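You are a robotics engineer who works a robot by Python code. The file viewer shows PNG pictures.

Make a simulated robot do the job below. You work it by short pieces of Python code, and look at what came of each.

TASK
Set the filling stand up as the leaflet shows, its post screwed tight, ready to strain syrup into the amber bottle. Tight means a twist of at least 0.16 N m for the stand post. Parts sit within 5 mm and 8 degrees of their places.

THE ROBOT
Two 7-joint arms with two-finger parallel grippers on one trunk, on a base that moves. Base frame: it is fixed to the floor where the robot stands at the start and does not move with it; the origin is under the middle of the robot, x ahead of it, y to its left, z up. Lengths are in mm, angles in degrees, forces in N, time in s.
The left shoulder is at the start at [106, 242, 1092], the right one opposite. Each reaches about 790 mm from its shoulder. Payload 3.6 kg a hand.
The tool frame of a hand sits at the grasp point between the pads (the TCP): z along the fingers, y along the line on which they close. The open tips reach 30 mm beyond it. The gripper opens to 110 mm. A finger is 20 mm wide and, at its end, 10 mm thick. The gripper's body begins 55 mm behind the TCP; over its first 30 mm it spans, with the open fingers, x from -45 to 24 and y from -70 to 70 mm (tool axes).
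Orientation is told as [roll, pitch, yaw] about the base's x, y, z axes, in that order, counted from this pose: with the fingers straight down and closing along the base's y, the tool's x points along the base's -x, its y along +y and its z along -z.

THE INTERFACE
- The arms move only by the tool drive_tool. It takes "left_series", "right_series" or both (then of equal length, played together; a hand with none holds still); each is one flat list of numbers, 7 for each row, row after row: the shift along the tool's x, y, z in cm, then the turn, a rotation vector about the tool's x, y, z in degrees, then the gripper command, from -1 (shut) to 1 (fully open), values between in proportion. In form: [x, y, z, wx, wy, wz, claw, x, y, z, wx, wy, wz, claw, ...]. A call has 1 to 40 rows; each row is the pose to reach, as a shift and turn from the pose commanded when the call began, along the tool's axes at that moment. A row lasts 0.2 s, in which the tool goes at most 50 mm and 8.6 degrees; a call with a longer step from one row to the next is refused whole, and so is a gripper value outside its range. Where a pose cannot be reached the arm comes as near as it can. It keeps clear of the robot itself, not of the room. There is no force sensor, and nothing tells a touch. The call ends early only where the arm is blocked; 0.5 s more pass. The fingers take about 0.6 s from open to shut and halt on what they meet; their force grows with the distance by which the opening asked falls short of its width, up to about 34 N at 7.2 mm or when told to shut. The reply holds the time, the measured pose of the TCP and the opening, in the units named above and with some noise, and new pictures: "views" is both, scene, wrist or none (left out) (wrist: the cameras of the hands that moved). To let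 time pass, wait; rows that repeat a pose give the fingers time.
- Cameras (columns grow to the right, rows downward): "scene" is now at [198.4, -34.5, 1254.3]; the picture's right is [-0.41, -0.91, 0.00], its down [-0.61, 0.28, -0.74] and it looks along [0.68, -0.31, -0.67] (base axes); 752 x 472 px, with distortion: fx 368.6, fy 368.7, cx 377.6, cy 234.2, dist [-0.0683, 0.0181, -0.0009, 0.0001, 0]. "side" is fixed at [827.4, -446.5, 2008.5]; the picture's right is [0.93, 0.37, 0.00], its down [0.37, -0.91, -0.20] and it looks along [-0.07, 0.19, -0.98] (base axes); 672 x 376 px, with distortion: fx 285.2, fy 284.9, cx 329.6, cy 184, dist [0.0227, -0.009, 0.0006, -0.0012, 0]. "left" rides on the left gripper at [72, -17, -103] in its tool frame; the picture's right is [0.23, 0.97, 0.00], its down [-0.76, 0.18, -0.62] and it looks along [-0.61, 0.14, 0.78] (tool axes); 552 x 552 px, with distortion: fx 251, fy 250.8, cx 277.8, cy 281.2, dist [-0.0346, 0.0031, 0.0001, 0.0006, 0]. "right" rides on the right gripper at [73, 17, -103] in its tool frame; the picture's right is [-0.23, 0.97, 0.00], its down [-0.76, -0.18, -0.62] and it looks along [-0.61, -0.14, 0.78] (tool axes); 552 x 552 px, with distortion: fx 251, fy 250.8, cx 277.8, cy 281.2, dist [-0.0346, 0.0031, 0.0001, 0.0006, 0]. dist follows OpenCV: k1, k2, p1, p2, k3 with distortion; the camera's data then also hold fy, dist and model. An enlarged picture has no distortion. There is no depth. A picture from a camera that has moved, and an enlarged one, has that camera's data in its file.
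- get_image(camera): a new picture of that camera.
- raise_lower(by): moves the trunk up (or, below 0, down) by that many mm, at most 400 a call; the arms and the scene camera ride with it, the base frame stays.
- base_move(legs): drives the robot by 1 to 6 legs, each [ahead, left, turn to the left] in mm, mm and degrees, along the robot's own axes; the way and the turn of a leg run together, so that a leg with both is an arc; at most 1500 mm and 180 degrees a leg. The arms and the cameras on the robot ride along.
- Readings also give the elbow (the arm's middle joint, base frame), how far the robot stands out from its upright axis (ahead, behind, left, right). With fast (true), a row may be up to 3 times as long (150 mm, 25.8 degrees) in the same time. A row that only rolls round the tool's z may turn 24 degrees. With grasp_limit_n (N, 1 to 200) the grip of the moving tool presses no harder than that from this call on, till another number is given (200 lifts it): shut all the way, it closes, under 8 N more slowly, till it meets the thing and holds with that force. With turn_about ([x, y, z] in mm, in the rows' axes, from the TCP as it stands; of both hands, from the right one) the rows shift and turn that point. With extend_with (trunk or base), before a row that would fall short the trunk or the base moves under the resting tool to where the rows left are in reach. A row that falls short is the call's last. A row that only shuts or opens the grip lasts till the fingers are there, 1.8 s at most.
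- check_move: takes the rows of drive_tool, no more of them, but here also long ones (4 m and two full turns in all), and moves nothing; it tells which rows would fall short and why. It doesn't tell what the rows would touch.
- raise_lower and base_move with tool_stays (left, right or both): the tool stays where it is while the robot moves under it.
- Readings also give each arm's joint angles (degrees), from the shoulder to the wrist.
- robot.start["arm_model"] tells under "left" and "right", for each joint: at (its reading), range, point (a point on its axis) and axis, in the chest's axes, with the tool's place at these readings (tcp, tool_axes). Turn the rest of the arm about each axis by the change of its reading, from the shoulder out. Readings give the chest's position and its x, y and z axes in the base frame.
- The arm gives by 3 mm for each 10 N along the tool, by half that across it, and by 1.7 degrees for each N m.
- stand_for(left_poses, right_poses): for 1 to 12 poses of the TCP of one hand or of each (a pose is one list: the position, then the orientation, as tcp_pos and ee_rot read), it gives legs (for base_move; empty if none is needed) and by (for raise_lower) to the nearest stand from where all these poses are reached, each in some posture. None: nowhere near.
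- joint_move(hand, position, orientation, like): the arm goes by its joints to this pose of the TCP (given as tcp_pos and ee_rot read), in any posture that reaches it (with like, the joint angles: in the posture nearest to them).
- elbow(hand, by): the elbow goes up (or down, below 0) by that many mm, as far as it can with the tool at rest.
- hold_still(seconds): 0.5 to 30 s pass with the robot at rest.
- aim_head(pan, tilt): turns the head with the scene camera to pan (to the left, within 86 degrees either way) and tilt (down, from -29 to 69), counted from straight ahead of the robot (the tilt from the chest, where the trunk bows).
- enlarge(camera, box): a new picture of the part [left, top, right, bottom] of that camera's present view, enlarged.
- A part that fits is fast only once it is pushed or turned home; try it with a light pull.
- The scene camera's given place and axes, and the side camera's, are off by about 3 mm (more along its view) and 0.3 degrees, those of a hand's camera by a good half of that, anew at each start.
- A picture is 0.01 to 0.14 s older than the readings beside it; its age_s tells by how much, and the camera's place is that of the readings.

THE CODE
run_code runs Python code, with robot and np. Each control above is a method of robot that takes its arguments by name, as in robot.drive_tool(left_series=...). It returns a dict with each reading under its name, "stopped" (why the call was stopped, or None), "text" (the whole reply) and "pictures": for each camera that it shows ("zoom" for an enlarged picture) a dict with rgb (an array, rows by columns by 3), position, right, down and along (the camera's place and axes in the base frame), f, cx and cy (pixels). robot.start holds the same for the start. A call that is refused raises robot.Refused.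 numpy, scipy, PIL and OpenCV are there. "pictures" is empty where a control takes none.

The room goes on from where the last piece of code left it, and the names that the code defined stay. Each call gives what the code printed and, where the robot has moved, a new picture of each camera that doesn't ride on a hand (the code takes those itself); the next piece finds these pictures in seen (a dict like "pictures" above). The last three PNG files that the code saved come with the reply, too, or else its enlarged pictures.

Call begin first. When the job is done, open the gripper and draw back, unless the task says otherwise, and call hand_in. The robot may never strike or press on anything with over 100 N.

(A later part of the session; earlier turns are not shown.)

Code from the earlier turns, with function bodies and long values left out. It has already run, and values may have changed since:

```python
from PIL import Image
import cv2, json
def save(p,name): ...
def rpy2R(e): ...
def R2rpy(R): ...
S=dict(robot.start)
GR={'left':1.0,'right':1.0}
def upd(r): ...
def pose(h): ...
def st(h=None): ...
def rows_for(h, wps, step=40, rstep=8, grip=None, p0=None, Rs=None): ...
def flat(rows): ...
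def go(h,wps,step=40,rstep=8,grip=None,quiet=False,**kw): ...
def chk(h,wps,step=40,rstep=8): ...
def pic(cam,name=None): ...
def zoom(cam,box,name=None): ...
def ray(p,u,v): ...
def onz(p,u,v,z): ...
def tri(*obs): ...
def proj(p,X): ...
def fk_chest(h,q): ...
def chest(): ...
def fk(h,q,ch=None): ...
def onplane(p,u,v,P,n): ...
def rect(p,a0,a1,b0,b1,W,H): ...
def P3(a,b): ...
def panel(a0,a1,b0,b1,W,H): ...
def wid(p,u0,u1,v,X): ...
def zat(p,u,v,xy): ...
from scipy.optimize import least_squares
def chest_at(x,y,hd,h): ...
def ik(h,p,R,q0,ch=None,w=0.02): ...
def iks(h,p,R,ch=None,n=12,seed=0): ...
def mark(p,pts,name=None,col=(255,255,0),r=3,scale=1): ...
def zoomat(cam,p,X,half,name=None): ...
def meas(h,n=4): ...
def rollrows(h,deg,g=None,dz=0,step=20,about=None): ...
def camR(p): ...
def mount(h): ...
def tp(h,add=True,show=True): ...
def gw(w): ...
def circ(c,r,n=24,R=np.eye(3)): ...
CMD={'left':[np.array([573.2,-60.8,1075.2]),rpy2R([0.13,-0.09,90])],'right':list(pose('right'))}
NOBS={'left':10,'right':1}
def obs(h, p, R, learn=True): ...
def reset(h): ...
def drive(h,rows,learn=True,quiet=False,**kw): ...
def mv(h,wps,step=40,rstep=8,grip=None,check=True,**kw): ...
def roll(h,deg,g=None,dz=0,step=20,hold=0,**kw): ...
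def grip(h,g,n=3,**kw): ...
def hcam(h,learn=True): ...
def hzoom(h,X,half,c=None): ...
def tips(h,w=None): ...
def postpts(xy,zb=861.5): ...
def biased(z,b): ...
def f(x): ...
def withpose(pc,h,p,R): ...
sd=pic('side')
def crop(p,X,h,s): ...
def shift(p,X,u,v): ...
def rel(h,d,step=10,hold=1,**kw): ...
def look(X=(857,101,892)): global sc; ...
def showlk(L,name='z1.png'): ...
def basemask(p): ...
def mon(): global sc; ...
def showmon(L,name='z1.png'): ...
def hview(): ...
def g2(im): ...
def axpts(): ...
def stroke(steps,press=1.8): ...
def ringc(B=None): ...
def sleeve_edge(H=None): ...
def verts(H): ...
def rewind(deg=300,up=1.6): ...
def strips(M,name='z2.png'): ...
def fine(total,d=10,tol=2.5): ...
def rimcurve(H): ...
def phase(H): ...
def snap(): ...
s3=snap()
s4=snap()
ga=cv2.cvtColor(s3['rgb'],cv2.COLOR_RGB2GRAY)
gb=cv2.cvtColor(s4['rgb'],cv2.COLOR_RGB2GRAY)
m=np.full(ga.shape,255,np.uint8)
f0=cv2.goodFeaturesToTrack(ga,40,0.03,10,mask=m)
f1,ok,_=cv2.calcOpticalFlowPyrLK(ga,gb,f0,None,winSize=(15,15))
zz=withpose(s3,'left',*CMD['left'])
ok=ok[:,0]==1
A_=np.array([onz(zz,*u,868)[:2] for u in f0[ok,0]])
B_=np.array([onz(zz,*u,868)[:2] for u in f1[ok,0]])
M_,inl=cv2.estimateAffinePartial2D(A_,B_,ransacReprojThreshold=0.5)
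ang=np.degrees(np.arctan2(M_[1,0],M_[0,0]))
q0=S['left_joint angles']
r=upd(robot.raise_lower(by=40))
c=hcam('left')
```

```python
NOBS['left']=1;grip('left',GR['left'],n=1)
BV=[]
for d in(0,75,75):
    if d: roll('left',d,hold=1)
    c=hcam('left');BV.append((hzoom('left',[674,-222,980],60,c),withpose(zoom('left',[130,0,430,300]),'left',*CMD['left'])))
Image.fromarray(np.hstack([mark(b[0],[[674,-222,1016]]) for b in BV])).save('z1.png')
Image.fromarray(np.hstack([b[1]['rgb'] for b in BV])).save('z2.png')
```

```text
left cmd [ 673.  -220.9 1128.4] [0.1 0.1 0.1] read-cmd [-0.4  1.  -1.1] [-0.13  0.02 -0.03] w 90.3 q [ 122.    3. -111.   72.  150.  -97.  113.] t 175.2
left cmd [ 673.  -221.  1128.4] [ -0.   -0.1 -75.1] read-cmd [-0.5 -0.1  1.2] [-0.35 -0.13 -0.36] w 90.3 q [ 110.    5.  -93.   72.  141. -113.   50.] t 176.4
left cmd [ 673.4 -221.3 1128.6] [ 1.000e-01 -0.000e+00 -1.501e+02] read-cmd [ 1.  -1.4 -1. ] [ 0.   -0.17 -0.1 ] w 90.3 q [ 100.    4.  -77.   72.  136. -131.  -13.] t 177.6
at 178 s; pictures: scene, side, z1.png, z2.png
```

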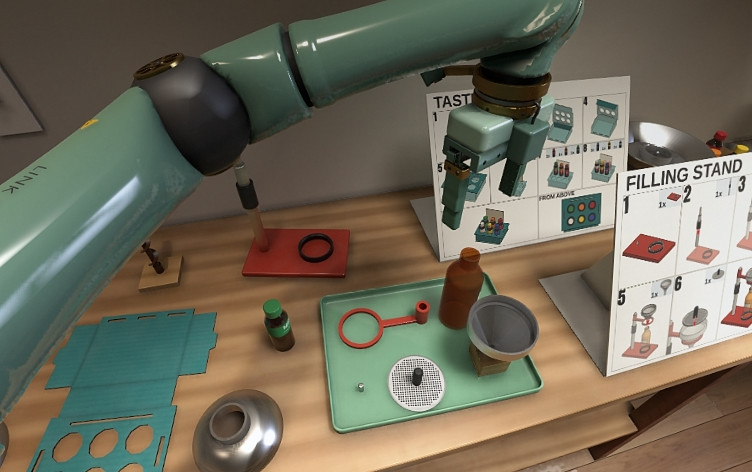

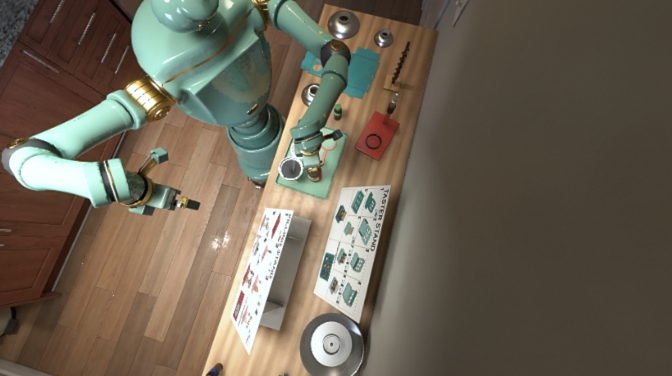

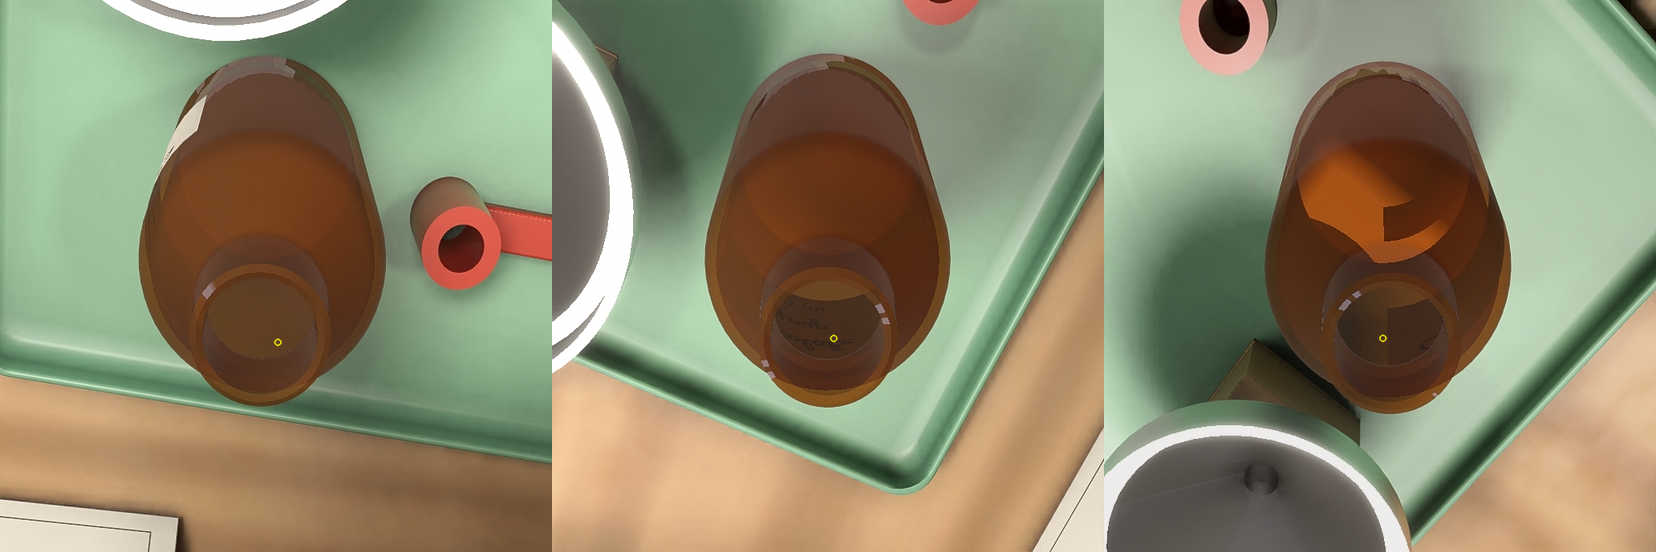

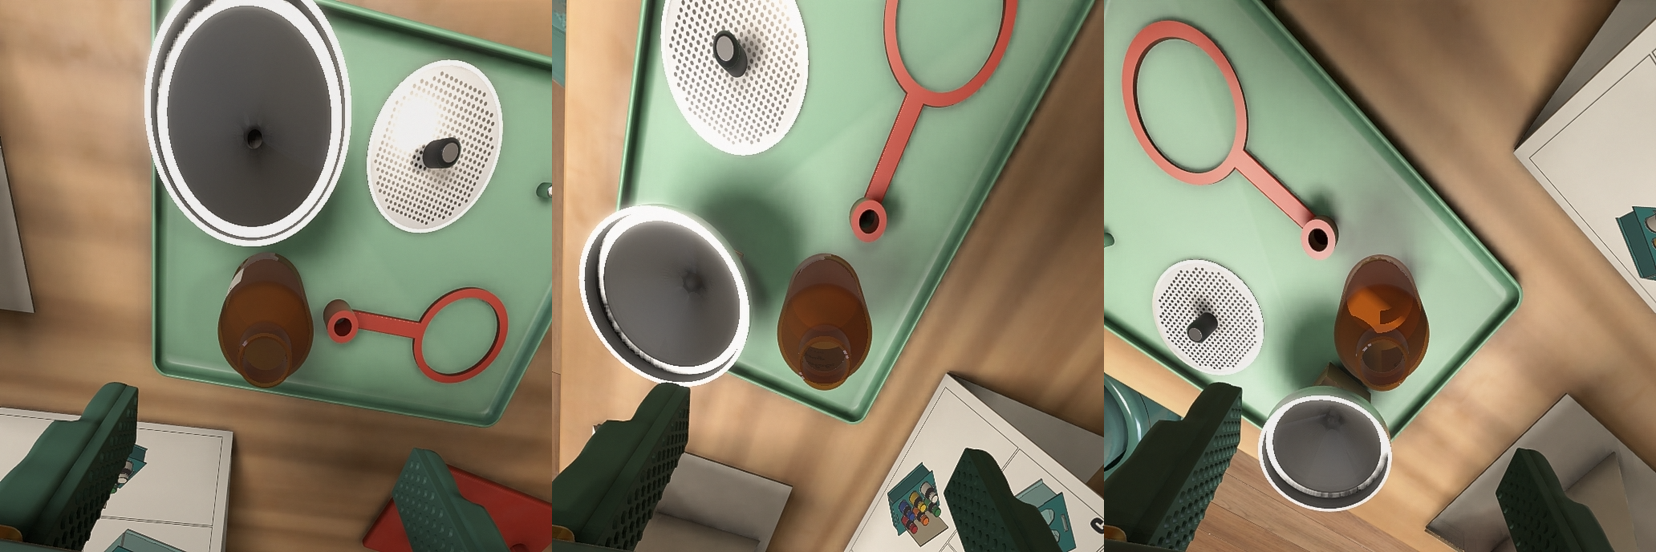

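```python
BT,e=tri((BV[0][0],259.5,335),(BV[1][0],276.5,337),(BV[2][0],287.5,343));print('bottle top',BT,e,'neck',wid(BV[0][0],190,329,0,BT))
SL,e=tri((BV[0][1],342.5,326),(BV[1][1],317.5,221),(BV[2][1],215.5,239));print('sleeve',SL,e,wid(BV[0][0],421,501,0,SL),wid(BV[0][0],438,484,0,SL))
KN,e=tri((BV[0][1],451,150),(BV[1][1],173,47),(BV[2][1],94,332));print('knob',KN,e)
def fitcirc(obsl,x0):
    def f(x):
        return np.array([np.linalg.norm(onz(p,u,v,x[2])[:2]-x[:2])-x[3] for p,pts in obsl for u,v in pts])
    s=least_squares(f,x0);print(s.x.round(1),'rms',np.sqrt(np.mean(s.fun**2)).round(2));return s.x
FN=fitcirc([(BV[0][1],[(145,105),(351,120),(255,246)]),(BV[1][1],[(28,280),(197,310),(96,205),(135,387)]),(BV[2][1],[(155,452),(287,455),(222,394),(222,511)])],[587,-250,968,47])
AR=fitcirc([(BV[0][1],[(413,345),(508,324),(470,289),(448,383)]),(BV[2][1],[(18,70),(144,125),(64,20),(96,185)])],[669,-65,870,33])
print('arm dir',np.degrees(np.arctan2(*(AR[:2]-SL[:2])[::-1])),np.linalg.norm(AR[:2]-SL[:2]))
pts=np.vstack([circ(BT,13.5),circ([*BT[:2],864],28),circ([*BT[:2],966],28)])
Image.fromarray(np.hstack([mark(b[0],pts,r=2) for b in BV])).save('z1.png')
z=zoomat('side',sd,[674,-222,940],31);mark(z,pts,'z2.png',r=1);zsd=z
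sc=pic('scene');z=zoomat('scene',sc,[674,-222,940],50);mark(z,pts,'z3.png',r=1);
```

```text
bottle top [ 674.  -224.6 1012.2] [1.1 1.1 0.5] neck 26.782509366380463
sleeve [ 676.  -167.5  894.2] [1.2 1.4 0.6] 22.621399633017035 13.007304788984795
knob [ 568.1 -137.6  893. ] [0.6 1.2 0.9]
[ 588.4 -251.7  968.    46. ] rms 0.64
[670.1 -68.3 870.1  36.4] rms 0.79
arm dir 93.42538385581233 99.4231784525687
at 178 s; pictures: z1.png, z2.png, z3.png
```

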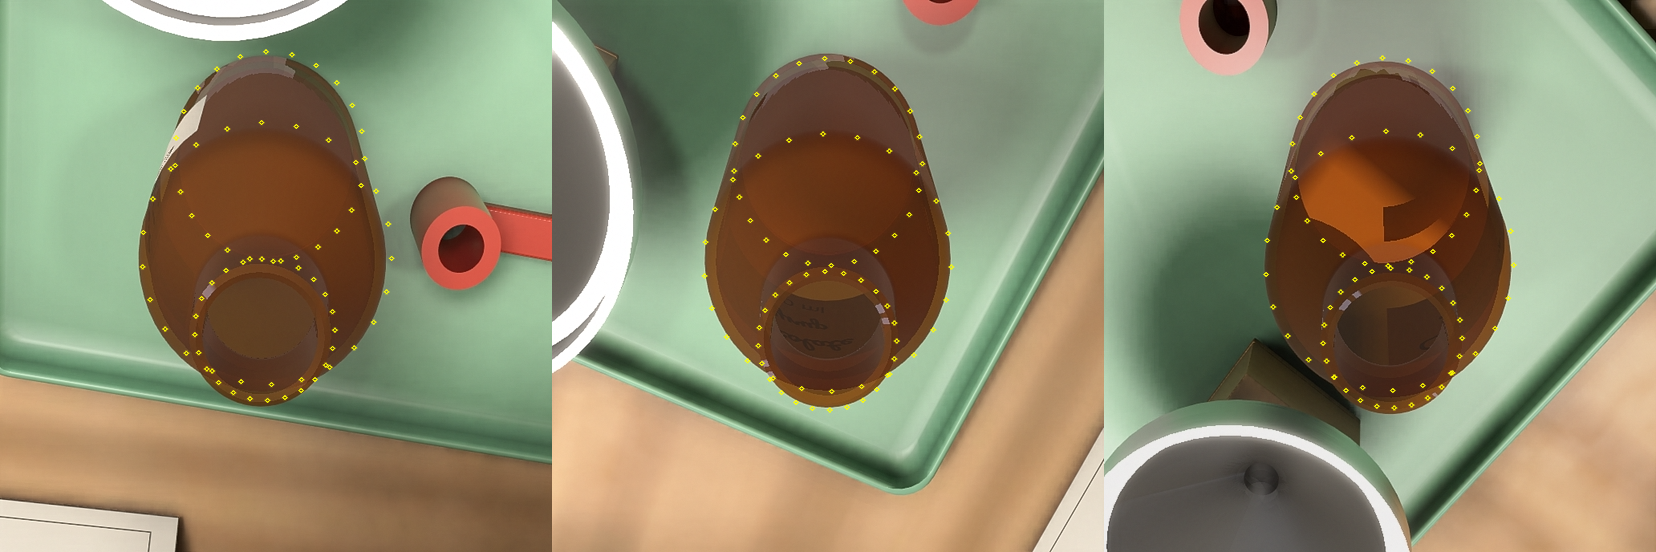

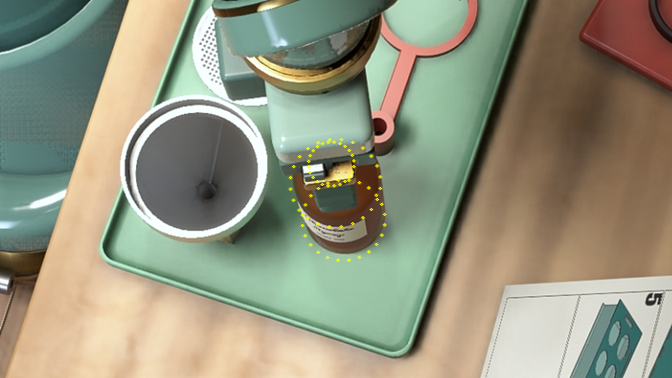

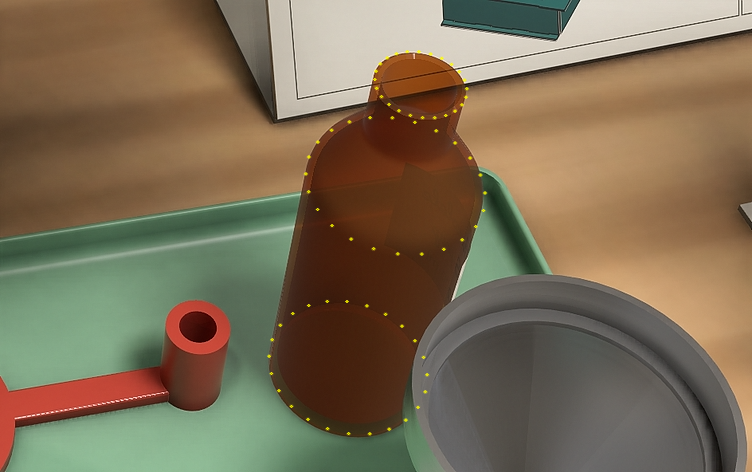

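```python
mv('left',[([674,-224.6,1060],[0,0,-135],gw(78))],step=25)
mv('left',[([674,-224.6,1005],None),(None,None)],step=20)
z=hzoom('left',[674,-224.6,975],120);a_=mark(z,np.vstack([circ(BT,13.5),circ([*BT[:2],966],28),tips('left')]),r=2)
mv('left',[([674,-224.6,967],None),(None,None)],step=12)
z=hzoom('left',[674,-224.6,940],120);b_=mark(z,np.vstack([circ([*BT[:2],966],28),tips('left')]),r=2)
Image.fromarray(np.hstack([a_,b_])).save('z1.png')
```

```text
left cmd [ 674.1 -224.6 1060.1] [  -0.    0. -135.] read-cmd [ 0.6 -0.2  0.5] [ 0.21 -0.07  0.2 ] w 78.4 q [  94.    5.  -80.   73.  126. -122.   -3.] t 178.7
left cmd [ 674.  -224.4 1004.9] [  -0.    0. -135.] read-cmd [-0.3  1.3 -0.6] [0.25 0.01 0.07] w 78.4 q [  87.    5.  -81.   74.  118. -117.   -6.] t 179.6
left cmd [ 673.9 -224.7  967.1] [-1.00e-01  1.00e-01 -1.35e+02] read-cmd [-1.4 -0.6  1. ] [ 0.27 -0.06 -0.05] w 78.4 q [  83.    4.  -82.   72.  112. -113.  -10.] t 180.8
at 181 s; pictures: scene, side, z1.png
```

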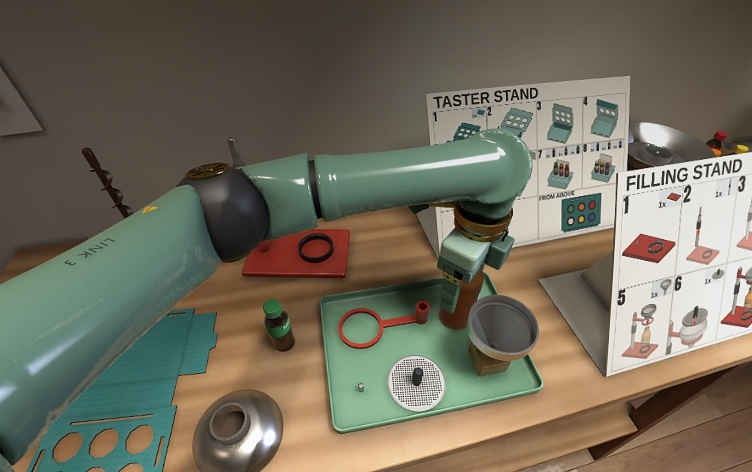

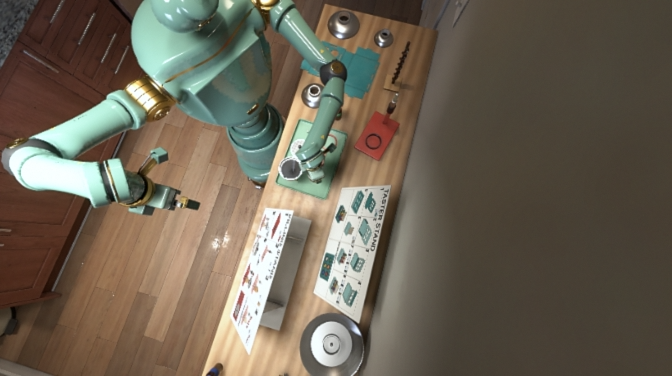

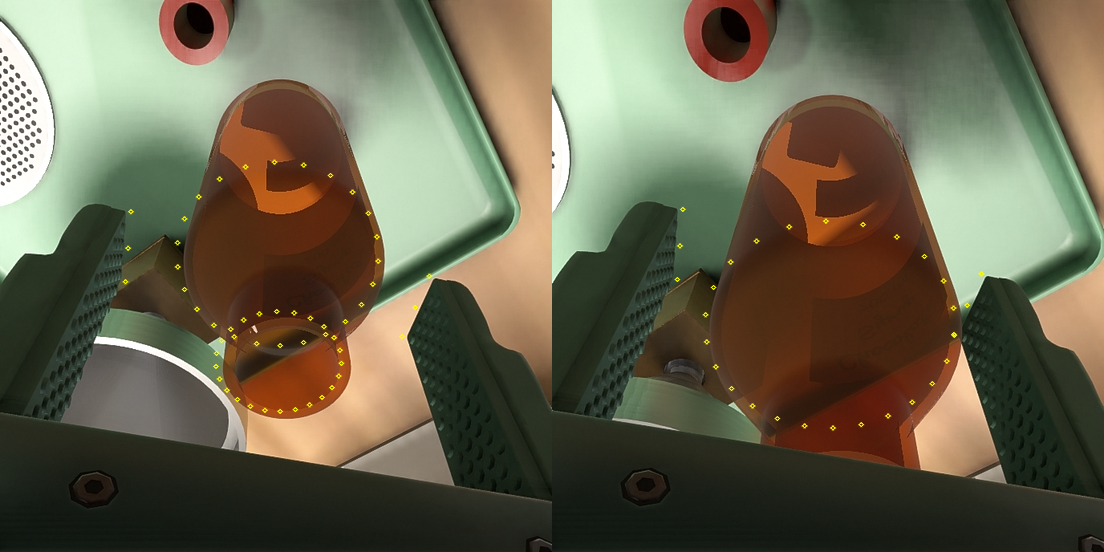

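```python
rel('left',[0.6,-0.8,0],quiet=True)
grip('left',-1,n=5,grasp_limit_n=20)
ZG=CMD['left'][0][2];print('grasp z',ZG)
rel('left',[0,0,15],step=8)
mv('left',[([675,-224,1040],None)],step=25)
mv('left',[([740,-100,1040],[0,0,165]),([790,-45,1040],[0,0,110])],step=25,rstep=7)
c=hcam('left');save(c,'l.png');print(S['left_elbow'])
```

```text
left cmd [ 674.2 -225.5  967.2] [-1.00e-01  1.00e-01 -1.35e+02] read-cmd [-1.4 -0.9  0.2] [0.22 0.1  0.06] w 54.6 q [  83.    4.  -82.   71.  112. -113.  -10.] t 183.6
grasp z 967.2141659420473
left cmd [ 674.1 -225.4  982.3] [-1.000e-01  1.000e-01 -1.349e+02] read-cmd [-1.7  1.6  0.8] [0.2  0.09 0.05] w 54.6 q [  85.    4.  -82.   72.  114. -115.   -8.] t 184.6
left cmd [ 675.  -224.1 1040. ] [-1.000e-01  1.000e-01 -1.349e+02] read-cmd [ 0.6 -0.8  0. ] [0.19 0.09 0.05] w 54.6 q [  91.    5.  -81.   73.  123. -120.   -5.] t 185.6
left cmd [ 790.   -45.1 1039.9] [  0.   0. 110.] read-cmd [ 0.3 -0.8 -1.5] [-0.35  0.08  0.3 ] w 54.6 q [  76.   28.  -55.   82.  123. -143. -127.] t 189.5
[651.9, 193.0, 1137.0]
at 189 s; pictures: scene, side, l.png
```

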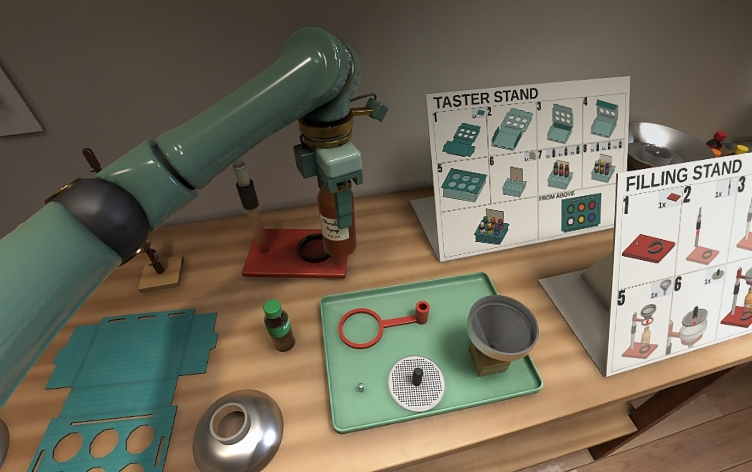

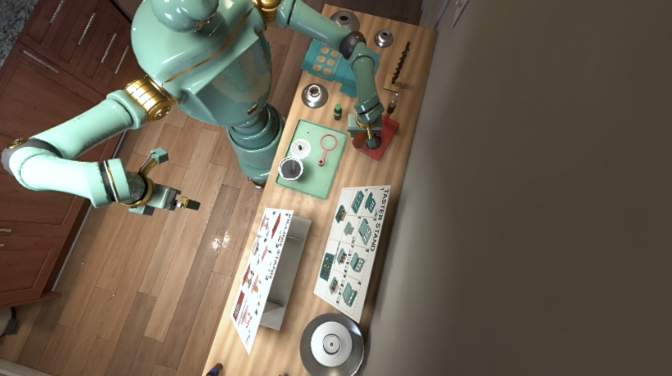

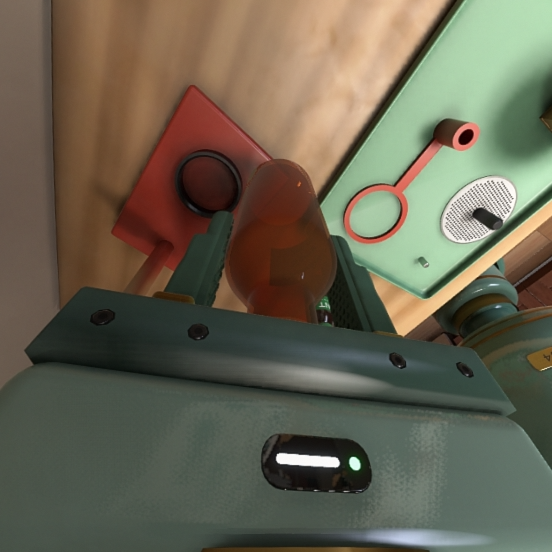

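```python
r=upd(robot.elbow(hand='left',by=110));print(r['stopped'],S['left_elbow'],S['left_joint angles'],S['left_tcp_pos'])
zr=hzoom('left',[842,0,889],50);mark(zr,np.vstack([circ([842.5,-1,889],35),circ([842.5,-1,889],30)]),'z1.png',r=1,scale=2)
def clear(h,P,R,pt,q0=None):
    q,e=ik(h,np.array(P,float),R,q0 if q0 is not None else S[h+'_joint angles']);pts=fk(h,q)[2];a,b=pts[3],pts[5]
    t=np.clip((np.array(pt)-a)@(b-a)/((b-a)@(b-a)),0,1);return q.round(),pts[3].round(),np.linalg.norm(a+t*(b-a)-pt).round()
print(clear('left',[842,0,980],[0,0,110],[857,98,1115]))
```

```text
None [661.1, 216.2, 1244.7] [102.5, 33.7, -97.8, 82.6, 128.0, -104.0, -147.0] [790.5, -45.7, 1038.4]
(array([  95.,   35.,  -97.,   71.,  121.,  -99., -162.]), array([ 664.,  225., 1209.]), np.float64(97.0))
at 191 s; pictures: scene, side, z1.png
```

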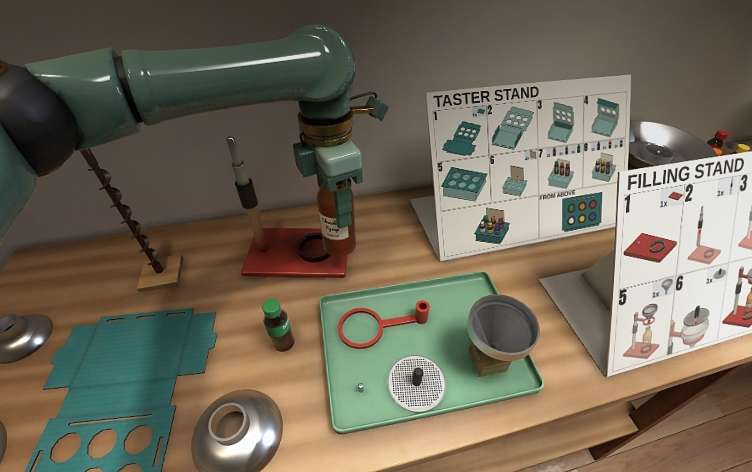

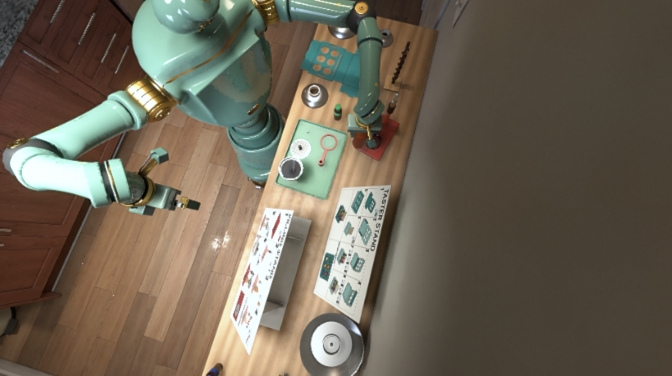

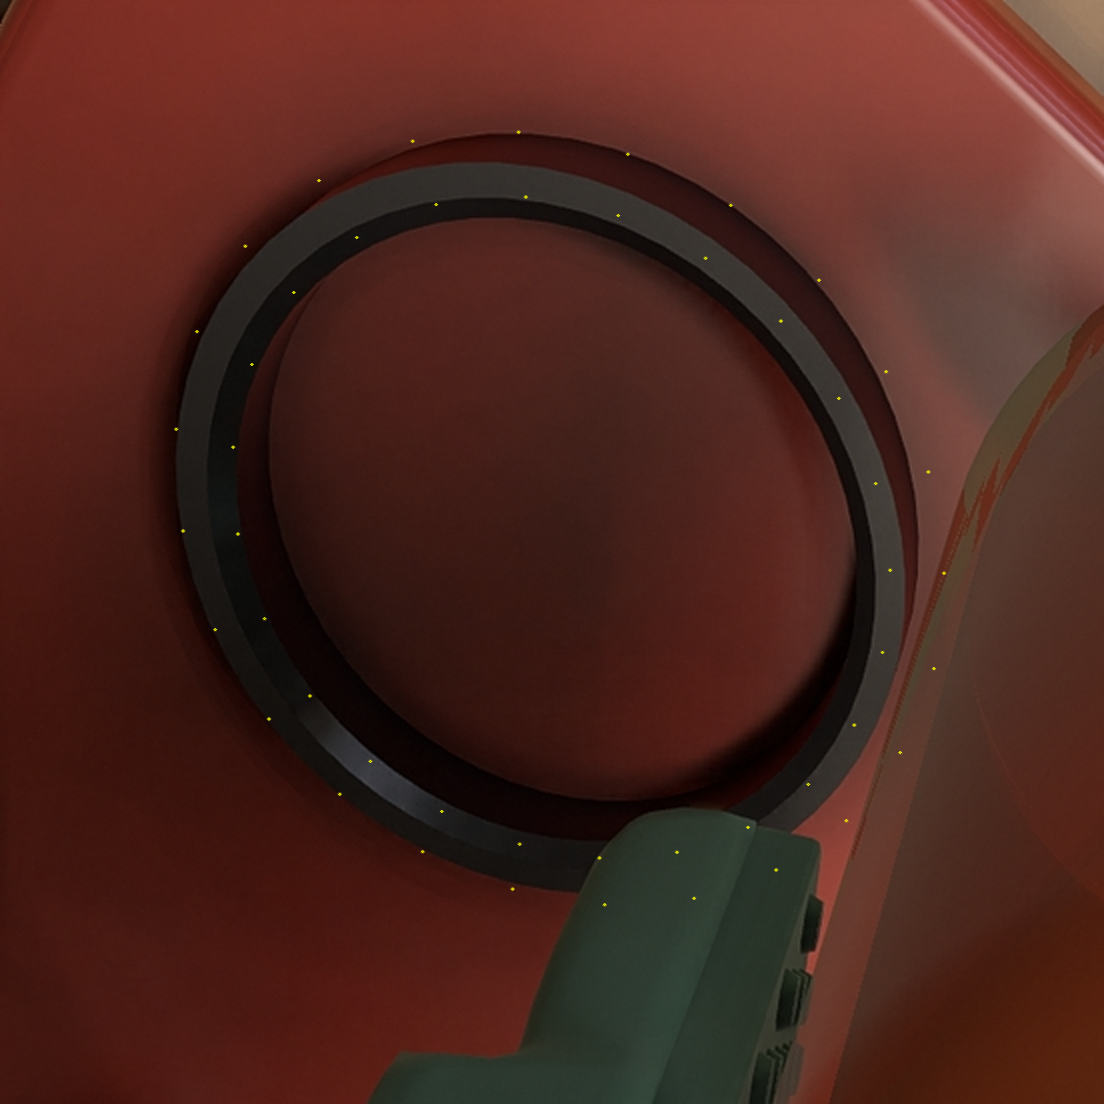

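```python
def fitc(p,pts,z,sc_=1):
    X=np.array([onz(p,(u+.5)/sc_-.5,(v+.5)/sc_-.5,z)[:2] for u,v in pts])
    s=least_squares(lambda x:np.linalg.norm(X-x[:2],axis=1)-x[2],np.r_[X.mean(0),20]);return s.x.round(2),s.fun.round(2)
print(fitc(zr,[(177,470),(480,162),(904,595),(575,890)],889,2),fitc(zr,[(238,480),(495,217),(856,570)],887,2))
RG=fitc(zr,[(177,470),(480,162),(904,595),(575,890)],889,2)[0]
mv('left',[([RG[0],RG[1],1030],[0,0,112]),([RG[0],RG[1],1002],None),(None,None)],step=18);print(S['left_elbow'])
sc=pic('scene');A=zoomat('scene',sc,[842,3,900],39,'z1.png');B=zoomat('side',sd,[842,3,900],31,'z2.png')
z=hzoom('left',[RG[0],RG[1],889],60);mark(z,circ([*RG[:2],889],RG[2]),'z3.png',r=1);
```

```text
(array([8.4381e+02, 4.0000e-01, 3.3100e+01]), array([ 0.03, -0.03,  0.03, -0.03])) (array([8.4377e+02, 3.8000e-01, 2.8380e+01]), array([0., 0., 0.]))
left cmd [8.439e+02 4.000e-01 1.002e+03] [ -0.   0. 112.] read-cmd [ 1.3 -0.2 -0.3] [-0.2 -0.3 -0.2] w 54.6 q [  96.   36.  -96.   71.  123. -101. -160.] t 192.5
[663.1, 228.9, 1221.5]
at 193 s; pictures: scene, side, z1.png, z2.png, z3.png
```

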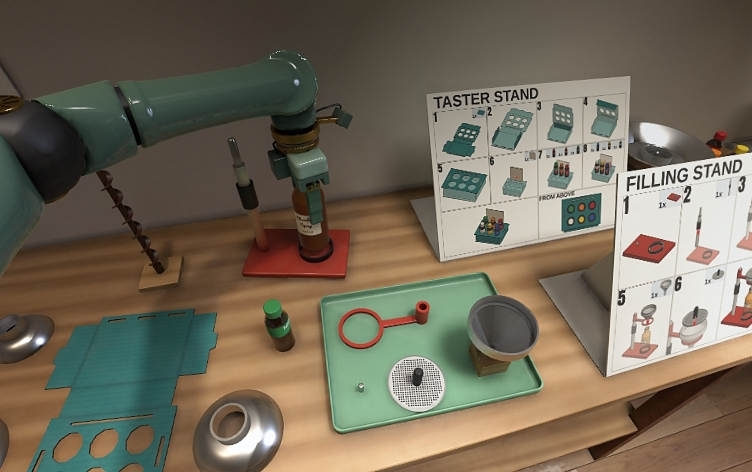

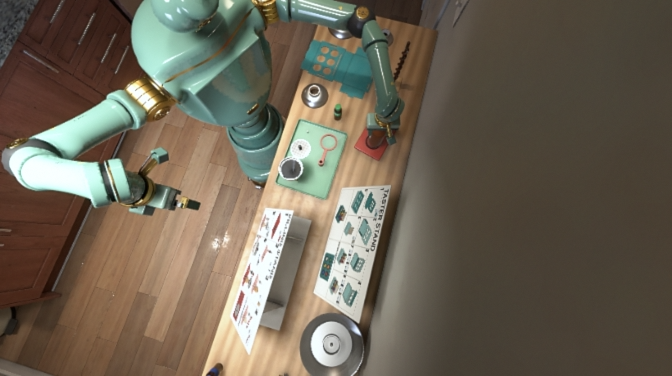

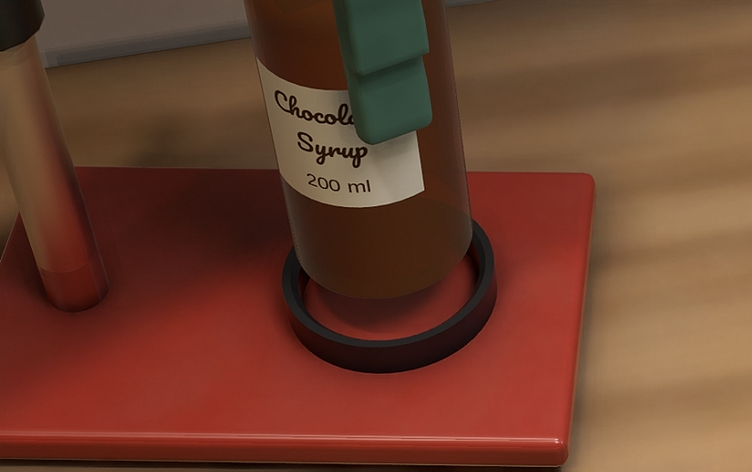

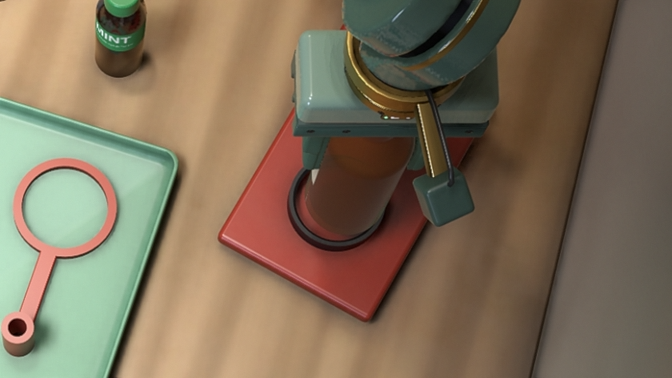

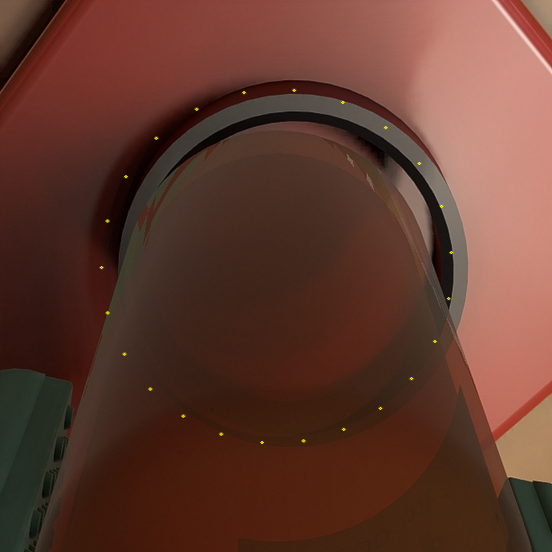

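```python
print(fitc(z,[(119,270),(468,275),(295,94)],889))
rel('left',[-3,-0.8,-7],learn=False)
sc=pic('scene');A=zoomat('scene',sc,[842,3,900],39);B=zoomat('side',sd,[842,3,900],31)
z=hzoom('left',[RG[0],RG[1],889],60)
Image.fromarray(np.hstack([crop(A,[842,3,890],138,2)['rgb'],crop(B,[842,3,890],69,4)['rgb'],z['rgb']])).save('z1.png')
```

```text
(array([840.69,  -0.87,  33.07]), array([0., 0., 0.]))
left cmd [ 8.410e+02 -4.000e-01  9.949e+02] [ -0.   0. 112.] read-cmd [ 1.7  0.2 -0.4] [-0.18 -0.26 -0.17] w 54.6 q [  96.   36.  -96.   72.  122. -100. -160.] t 193.3
at 193 s; pictures: scene, side, z1.png
```

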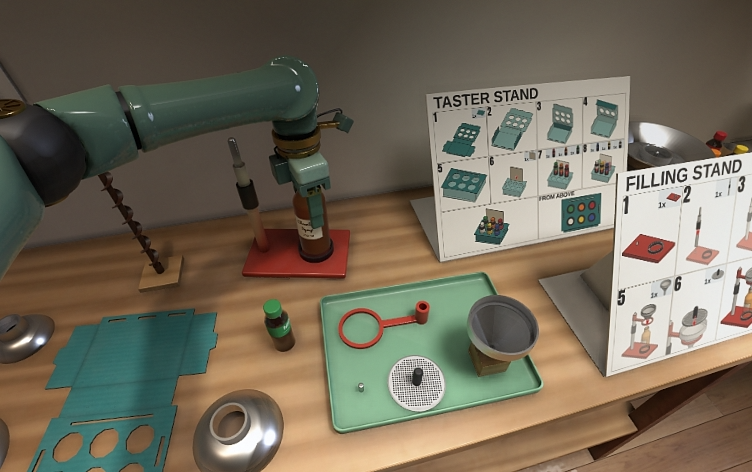

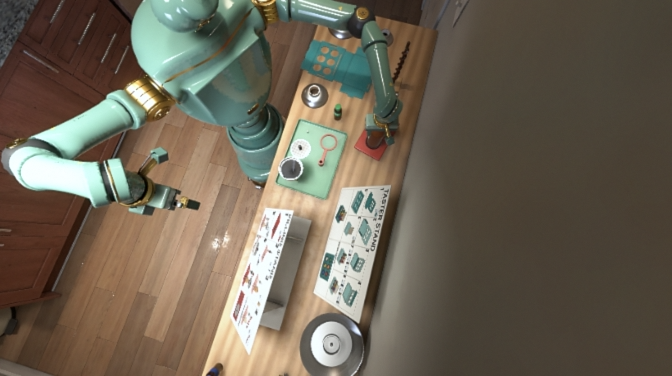

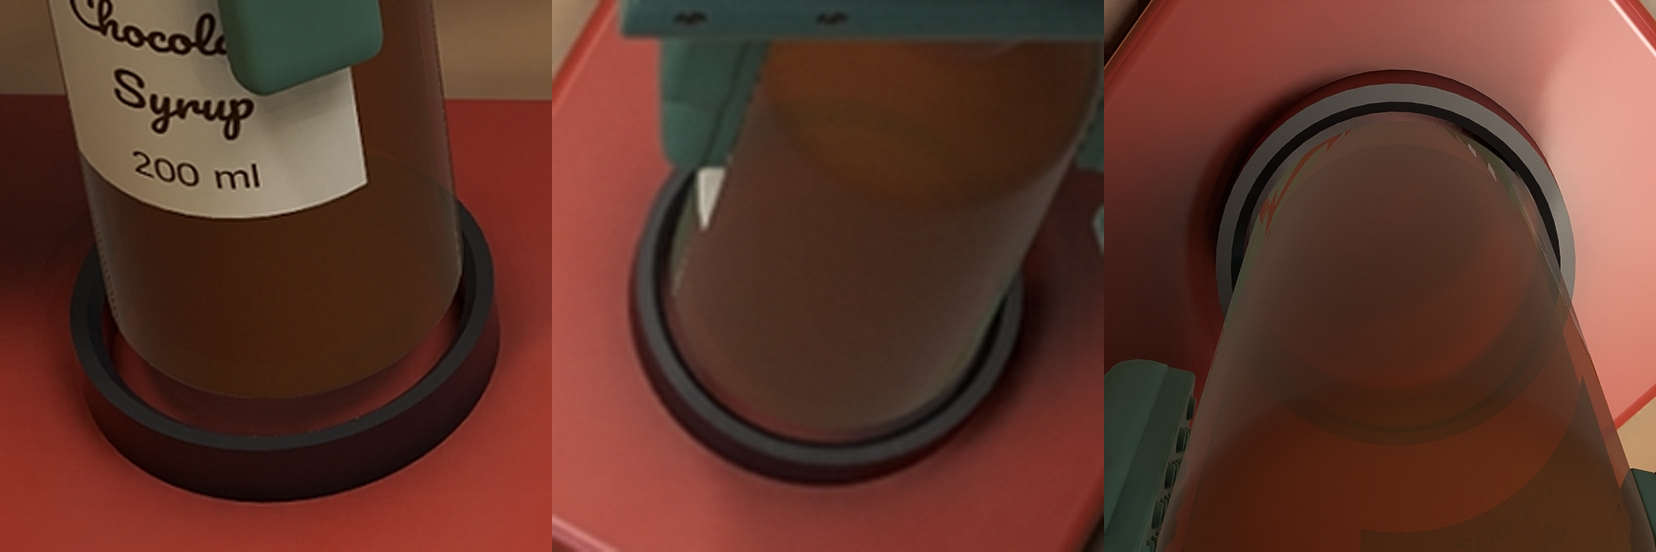

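```python
rel('left',[-0.6,0.7,0],learn=False,quiet=True)
ims=[]
for dz in(-9,-5,-2.5):
    rel('left',[0,0,dz],step=4,learn=False)
    sc=pic('scene');A=zoomat('scene',sc,[842,3,900],39);ims.append(crop(A,[842,3,895],138,2)['rgb'])
Image.fromarray(np.hstack(ims)).save('z1.png')
```

```text
left cmd [8.405e+02 3.000e-01 9.860e+02] [ -0.   0. 112.] read-cmd [ 0.8 -0.6 -1.1] [-0.18 -0.25 -0.16] w 54.6 q [  94.   36.  -96.   72.  121.  -99. -160.] t 194.8
left cmd [8.405e+02 3.000e-01 9.810e+02] [ -0.   0. 112.] read-cmd [ 0.5 -0.8 -1.3] [-0.08 -0.21 -0.26] w 54.6 q [  94.   36.  -96.   72.  120.  -99. -160.] t 195.6
left cmd [8.405e+02 3.000e-01 9.785e+02] [ -0.   0. 112.] read-cmd [ 0.7 -0.5  1.3] [-0.08 -0.21 -0.26] w 54.6 q [  94.   36.  -96.   72.  120.  -99. -160.] t 196.1
at 196 s; pictures: scene, side, z1.png
```

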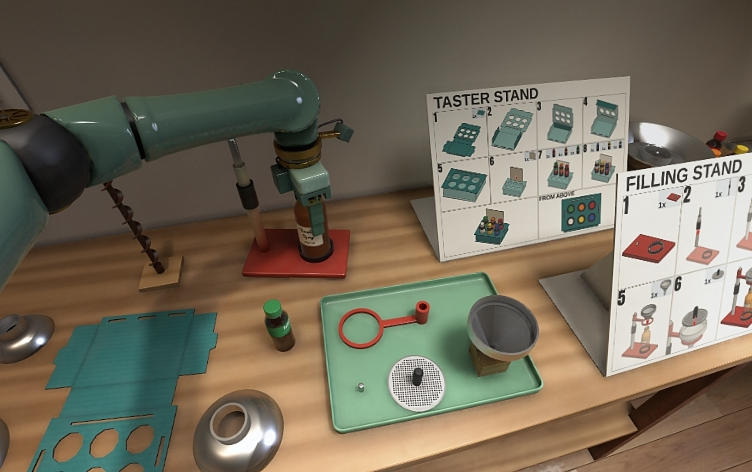

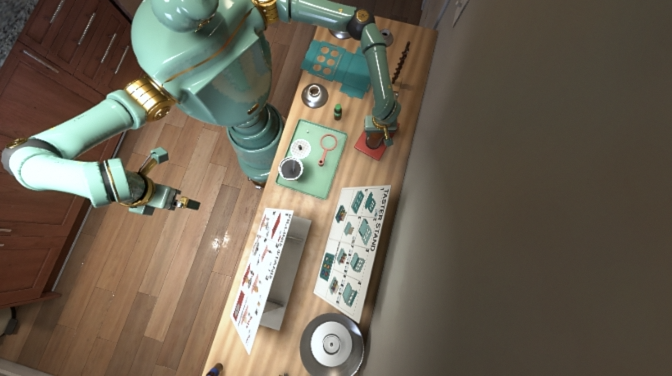

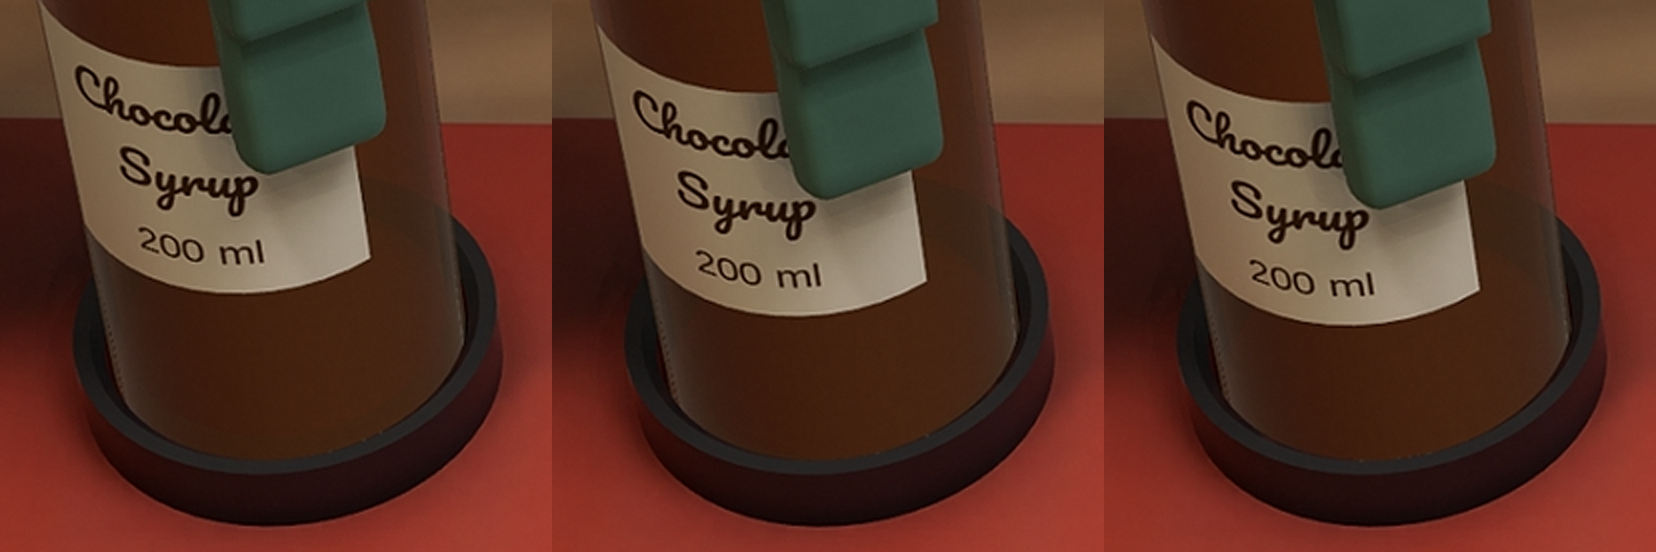

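```python
ims=ims[-1:]
rel('left',[0,0,-1.5],learn=False)
sc=pic('scene');A=zoomat('scene',sc,[842,3,900],39);ims.append(crop(A,[842,3,895],138,2)['rgb'])
def dy(a,b,box):
    x0,y0,x1,y1=box;r=cv2.matchTemplate(b,a[y0:y1,x0:x1],cv2.TM_CCOEFF_NORMED);_,_,_,l=cv2.minMaxLoc(r);return l[0]-x0,l[1]-y0
d1=dy(ims[0],ims[1],(130,180,280,310));d2=dy(ims[0],ims[1],(150,465,450,545));print(d1,d2)
if abs(d1[1]-d2[1])<=3:
    rel('left',[0,0,1.5],learn=False,quiet=True)
    grip('left',gw(74),n=3,learn=False)
    mv('left',[(CMD['left'][0]+[0,0,30],None)],step=10)
    mv('left',[(CMD['left'][0]+[0,0,80],None)],step=20)
    sc=pic('scene');A=zoomat('scene',sc,[842,3,900],39);ims.append(crop(A,[842,3,895],138,2)['rgb'])
Image.fromarray(np.hstack(ims)).save('z1.png')
```

```text
left cmd [8.405e+02 3.000e-01 9.770e+02] [ -0.   0. 112.] read-cmd [ 0.6 -0.7  2.8] [ 0.08 -0.36 -0.36] w 54.6 q [  94.   36.  -96.   71.  120.  -99. -160.] t 196.6
(3, -1) (1, 0)
left cmd [8.405e+02 3.000e-01 9.785e+02] [ -0.   0. 112.] read-cmd [ 0.8 -1.   0.1] [-0.12 -0.12  0.24] w 73.9 q [  94.   36.  -96.   71.  120.  -99. -160.] t 198.1
left cmd [8.4060e+02 2.0000e-01 1.0085e+03] [-0.00e+00  1.00e-01  1.12e+02] read-cmd [ 0.6 -0.8  0.3] [-0.08 -0.21  0.24] w 73.9 q [  97.   36.  -95.   72.  124. -103. -158.] t 199.3
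left cmd [8.4050e+02 2.0000e-01 1.0886e+03] [-0.00e+00  1.00e-01  1.12e+02] read-cmd [-1.1 -0.6  0.7] [-0.11 -0.1   0.22] w 73.9 q [ 106.   36.  -96.   72.  134. -112. -154.] t 200.7
at 201 s; pictures: scene, side, z1.png
```

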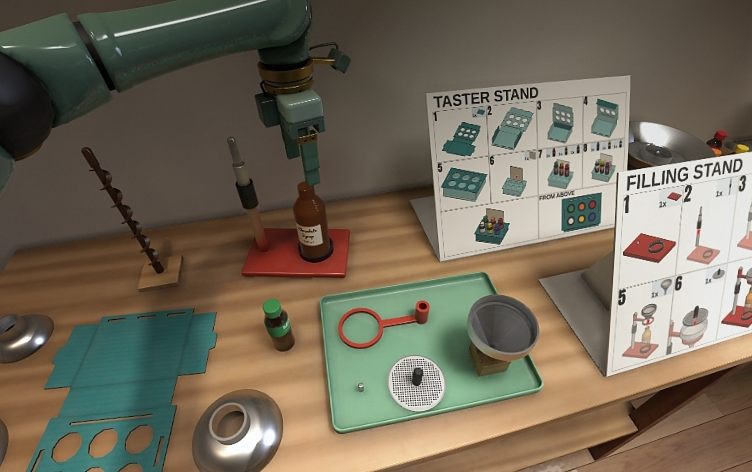

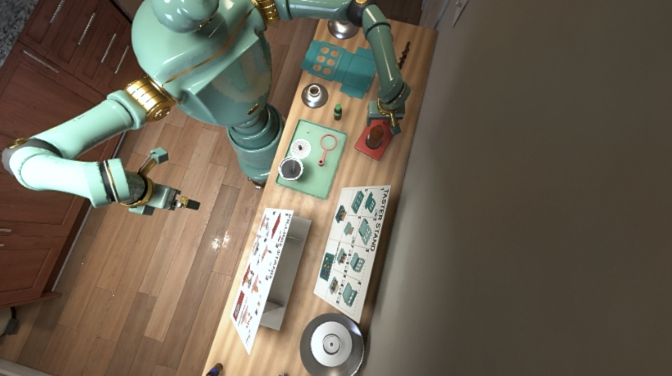

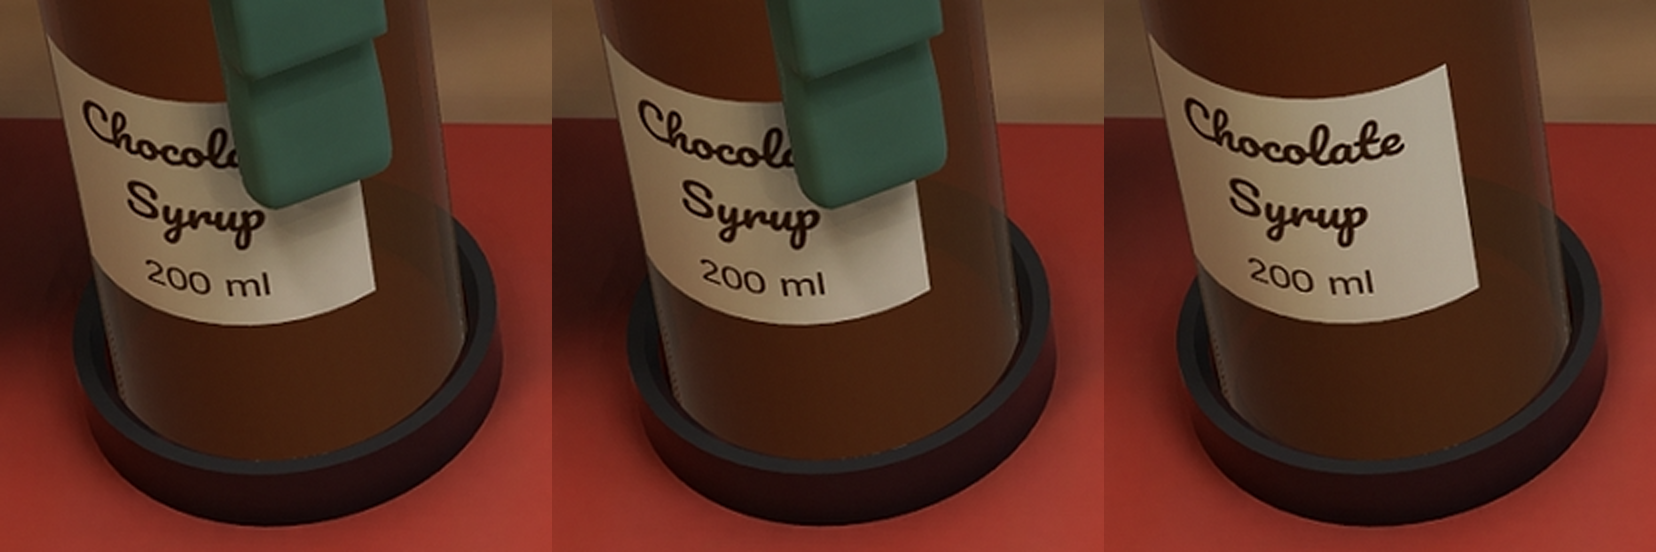

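```python
mv('left',[([760,-80,1100],None,gw(50))],step=30)
roll('left',-138)
mv('left',[([676,-167.5,1000],[0,0,-110]),([676,-167.5,960],None),(None,None)],step=30)
AV=[]
z=hzoom('left',[676,-167.5,900],50);AV.append((z,withpose(zoom('left',[130,0,430,300]),'left',*CMD['left'])))
roll('left',-90,hold=1)
z=hzoom('left',[676,-167.5,900],50);AV.append((z,None))
roll('left',90,hold=1)
pts=np.vstack([circ([676,-167.5,901],11.3,12),circ([676,-167.5,864],11.3,12)])
Image.fromarray(np.hstack([mark(AV[0][0],pts,r=2),mark(AV[1][0],pts,r=2),AV[0][1]['rgb']])).save('z1.png')
```

```text
left cmd [ 760.   -80.1 1100. ] [-1.00e-01  0.00e+00  1.12e+02] read-cmd [ 0.7 -1.1  0. ] [ 0.41 -0.32  0.01] w 51.1 q [ 110.   29.  -98.   83.  136. -109. -137.] t 201.9
left cmd [ 760.1  -80.2 1099.9] [ 1.0e-01  0.0e+00 -1.1e+02] read-cmd [ 0.2 -1.1 -1.4] [0.11 0.06 0.51] w 50.3 q [ 124.   24. -120.   84.  144.  -91.  -11.] t 203.7
left cmd [ 675.9 -167.4  960.1] [  -0.    0. -110.] read-cmd [-1.1  2.1  1.3] [ 0.19 -0.07  0.2 ] w 50.3 q [ 111.   10. -122.   87.  128.  -73.    1.] t 205.8
left cmd [ 675.9 -167.2  960.3] [  0.   0. -20.] read-cmd [0.3 0.2 0.3] [-0.02  0.   -0.03] w 50.3 q [ 113.    8. -126.   86.  130.  -69.   88.] t 207.5
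left cmd [ 676.  -167.2  960.3] [   0.    0. -110.] read-cmd [ 0.6 -0.  -0.1] [-0.09 -0.19 -0.22] w 50.3 q [ 102.   14. -110.   86.  121.  -85.    7.] t 209.0
at 209 s; pictures: scene, side, z1.png
```

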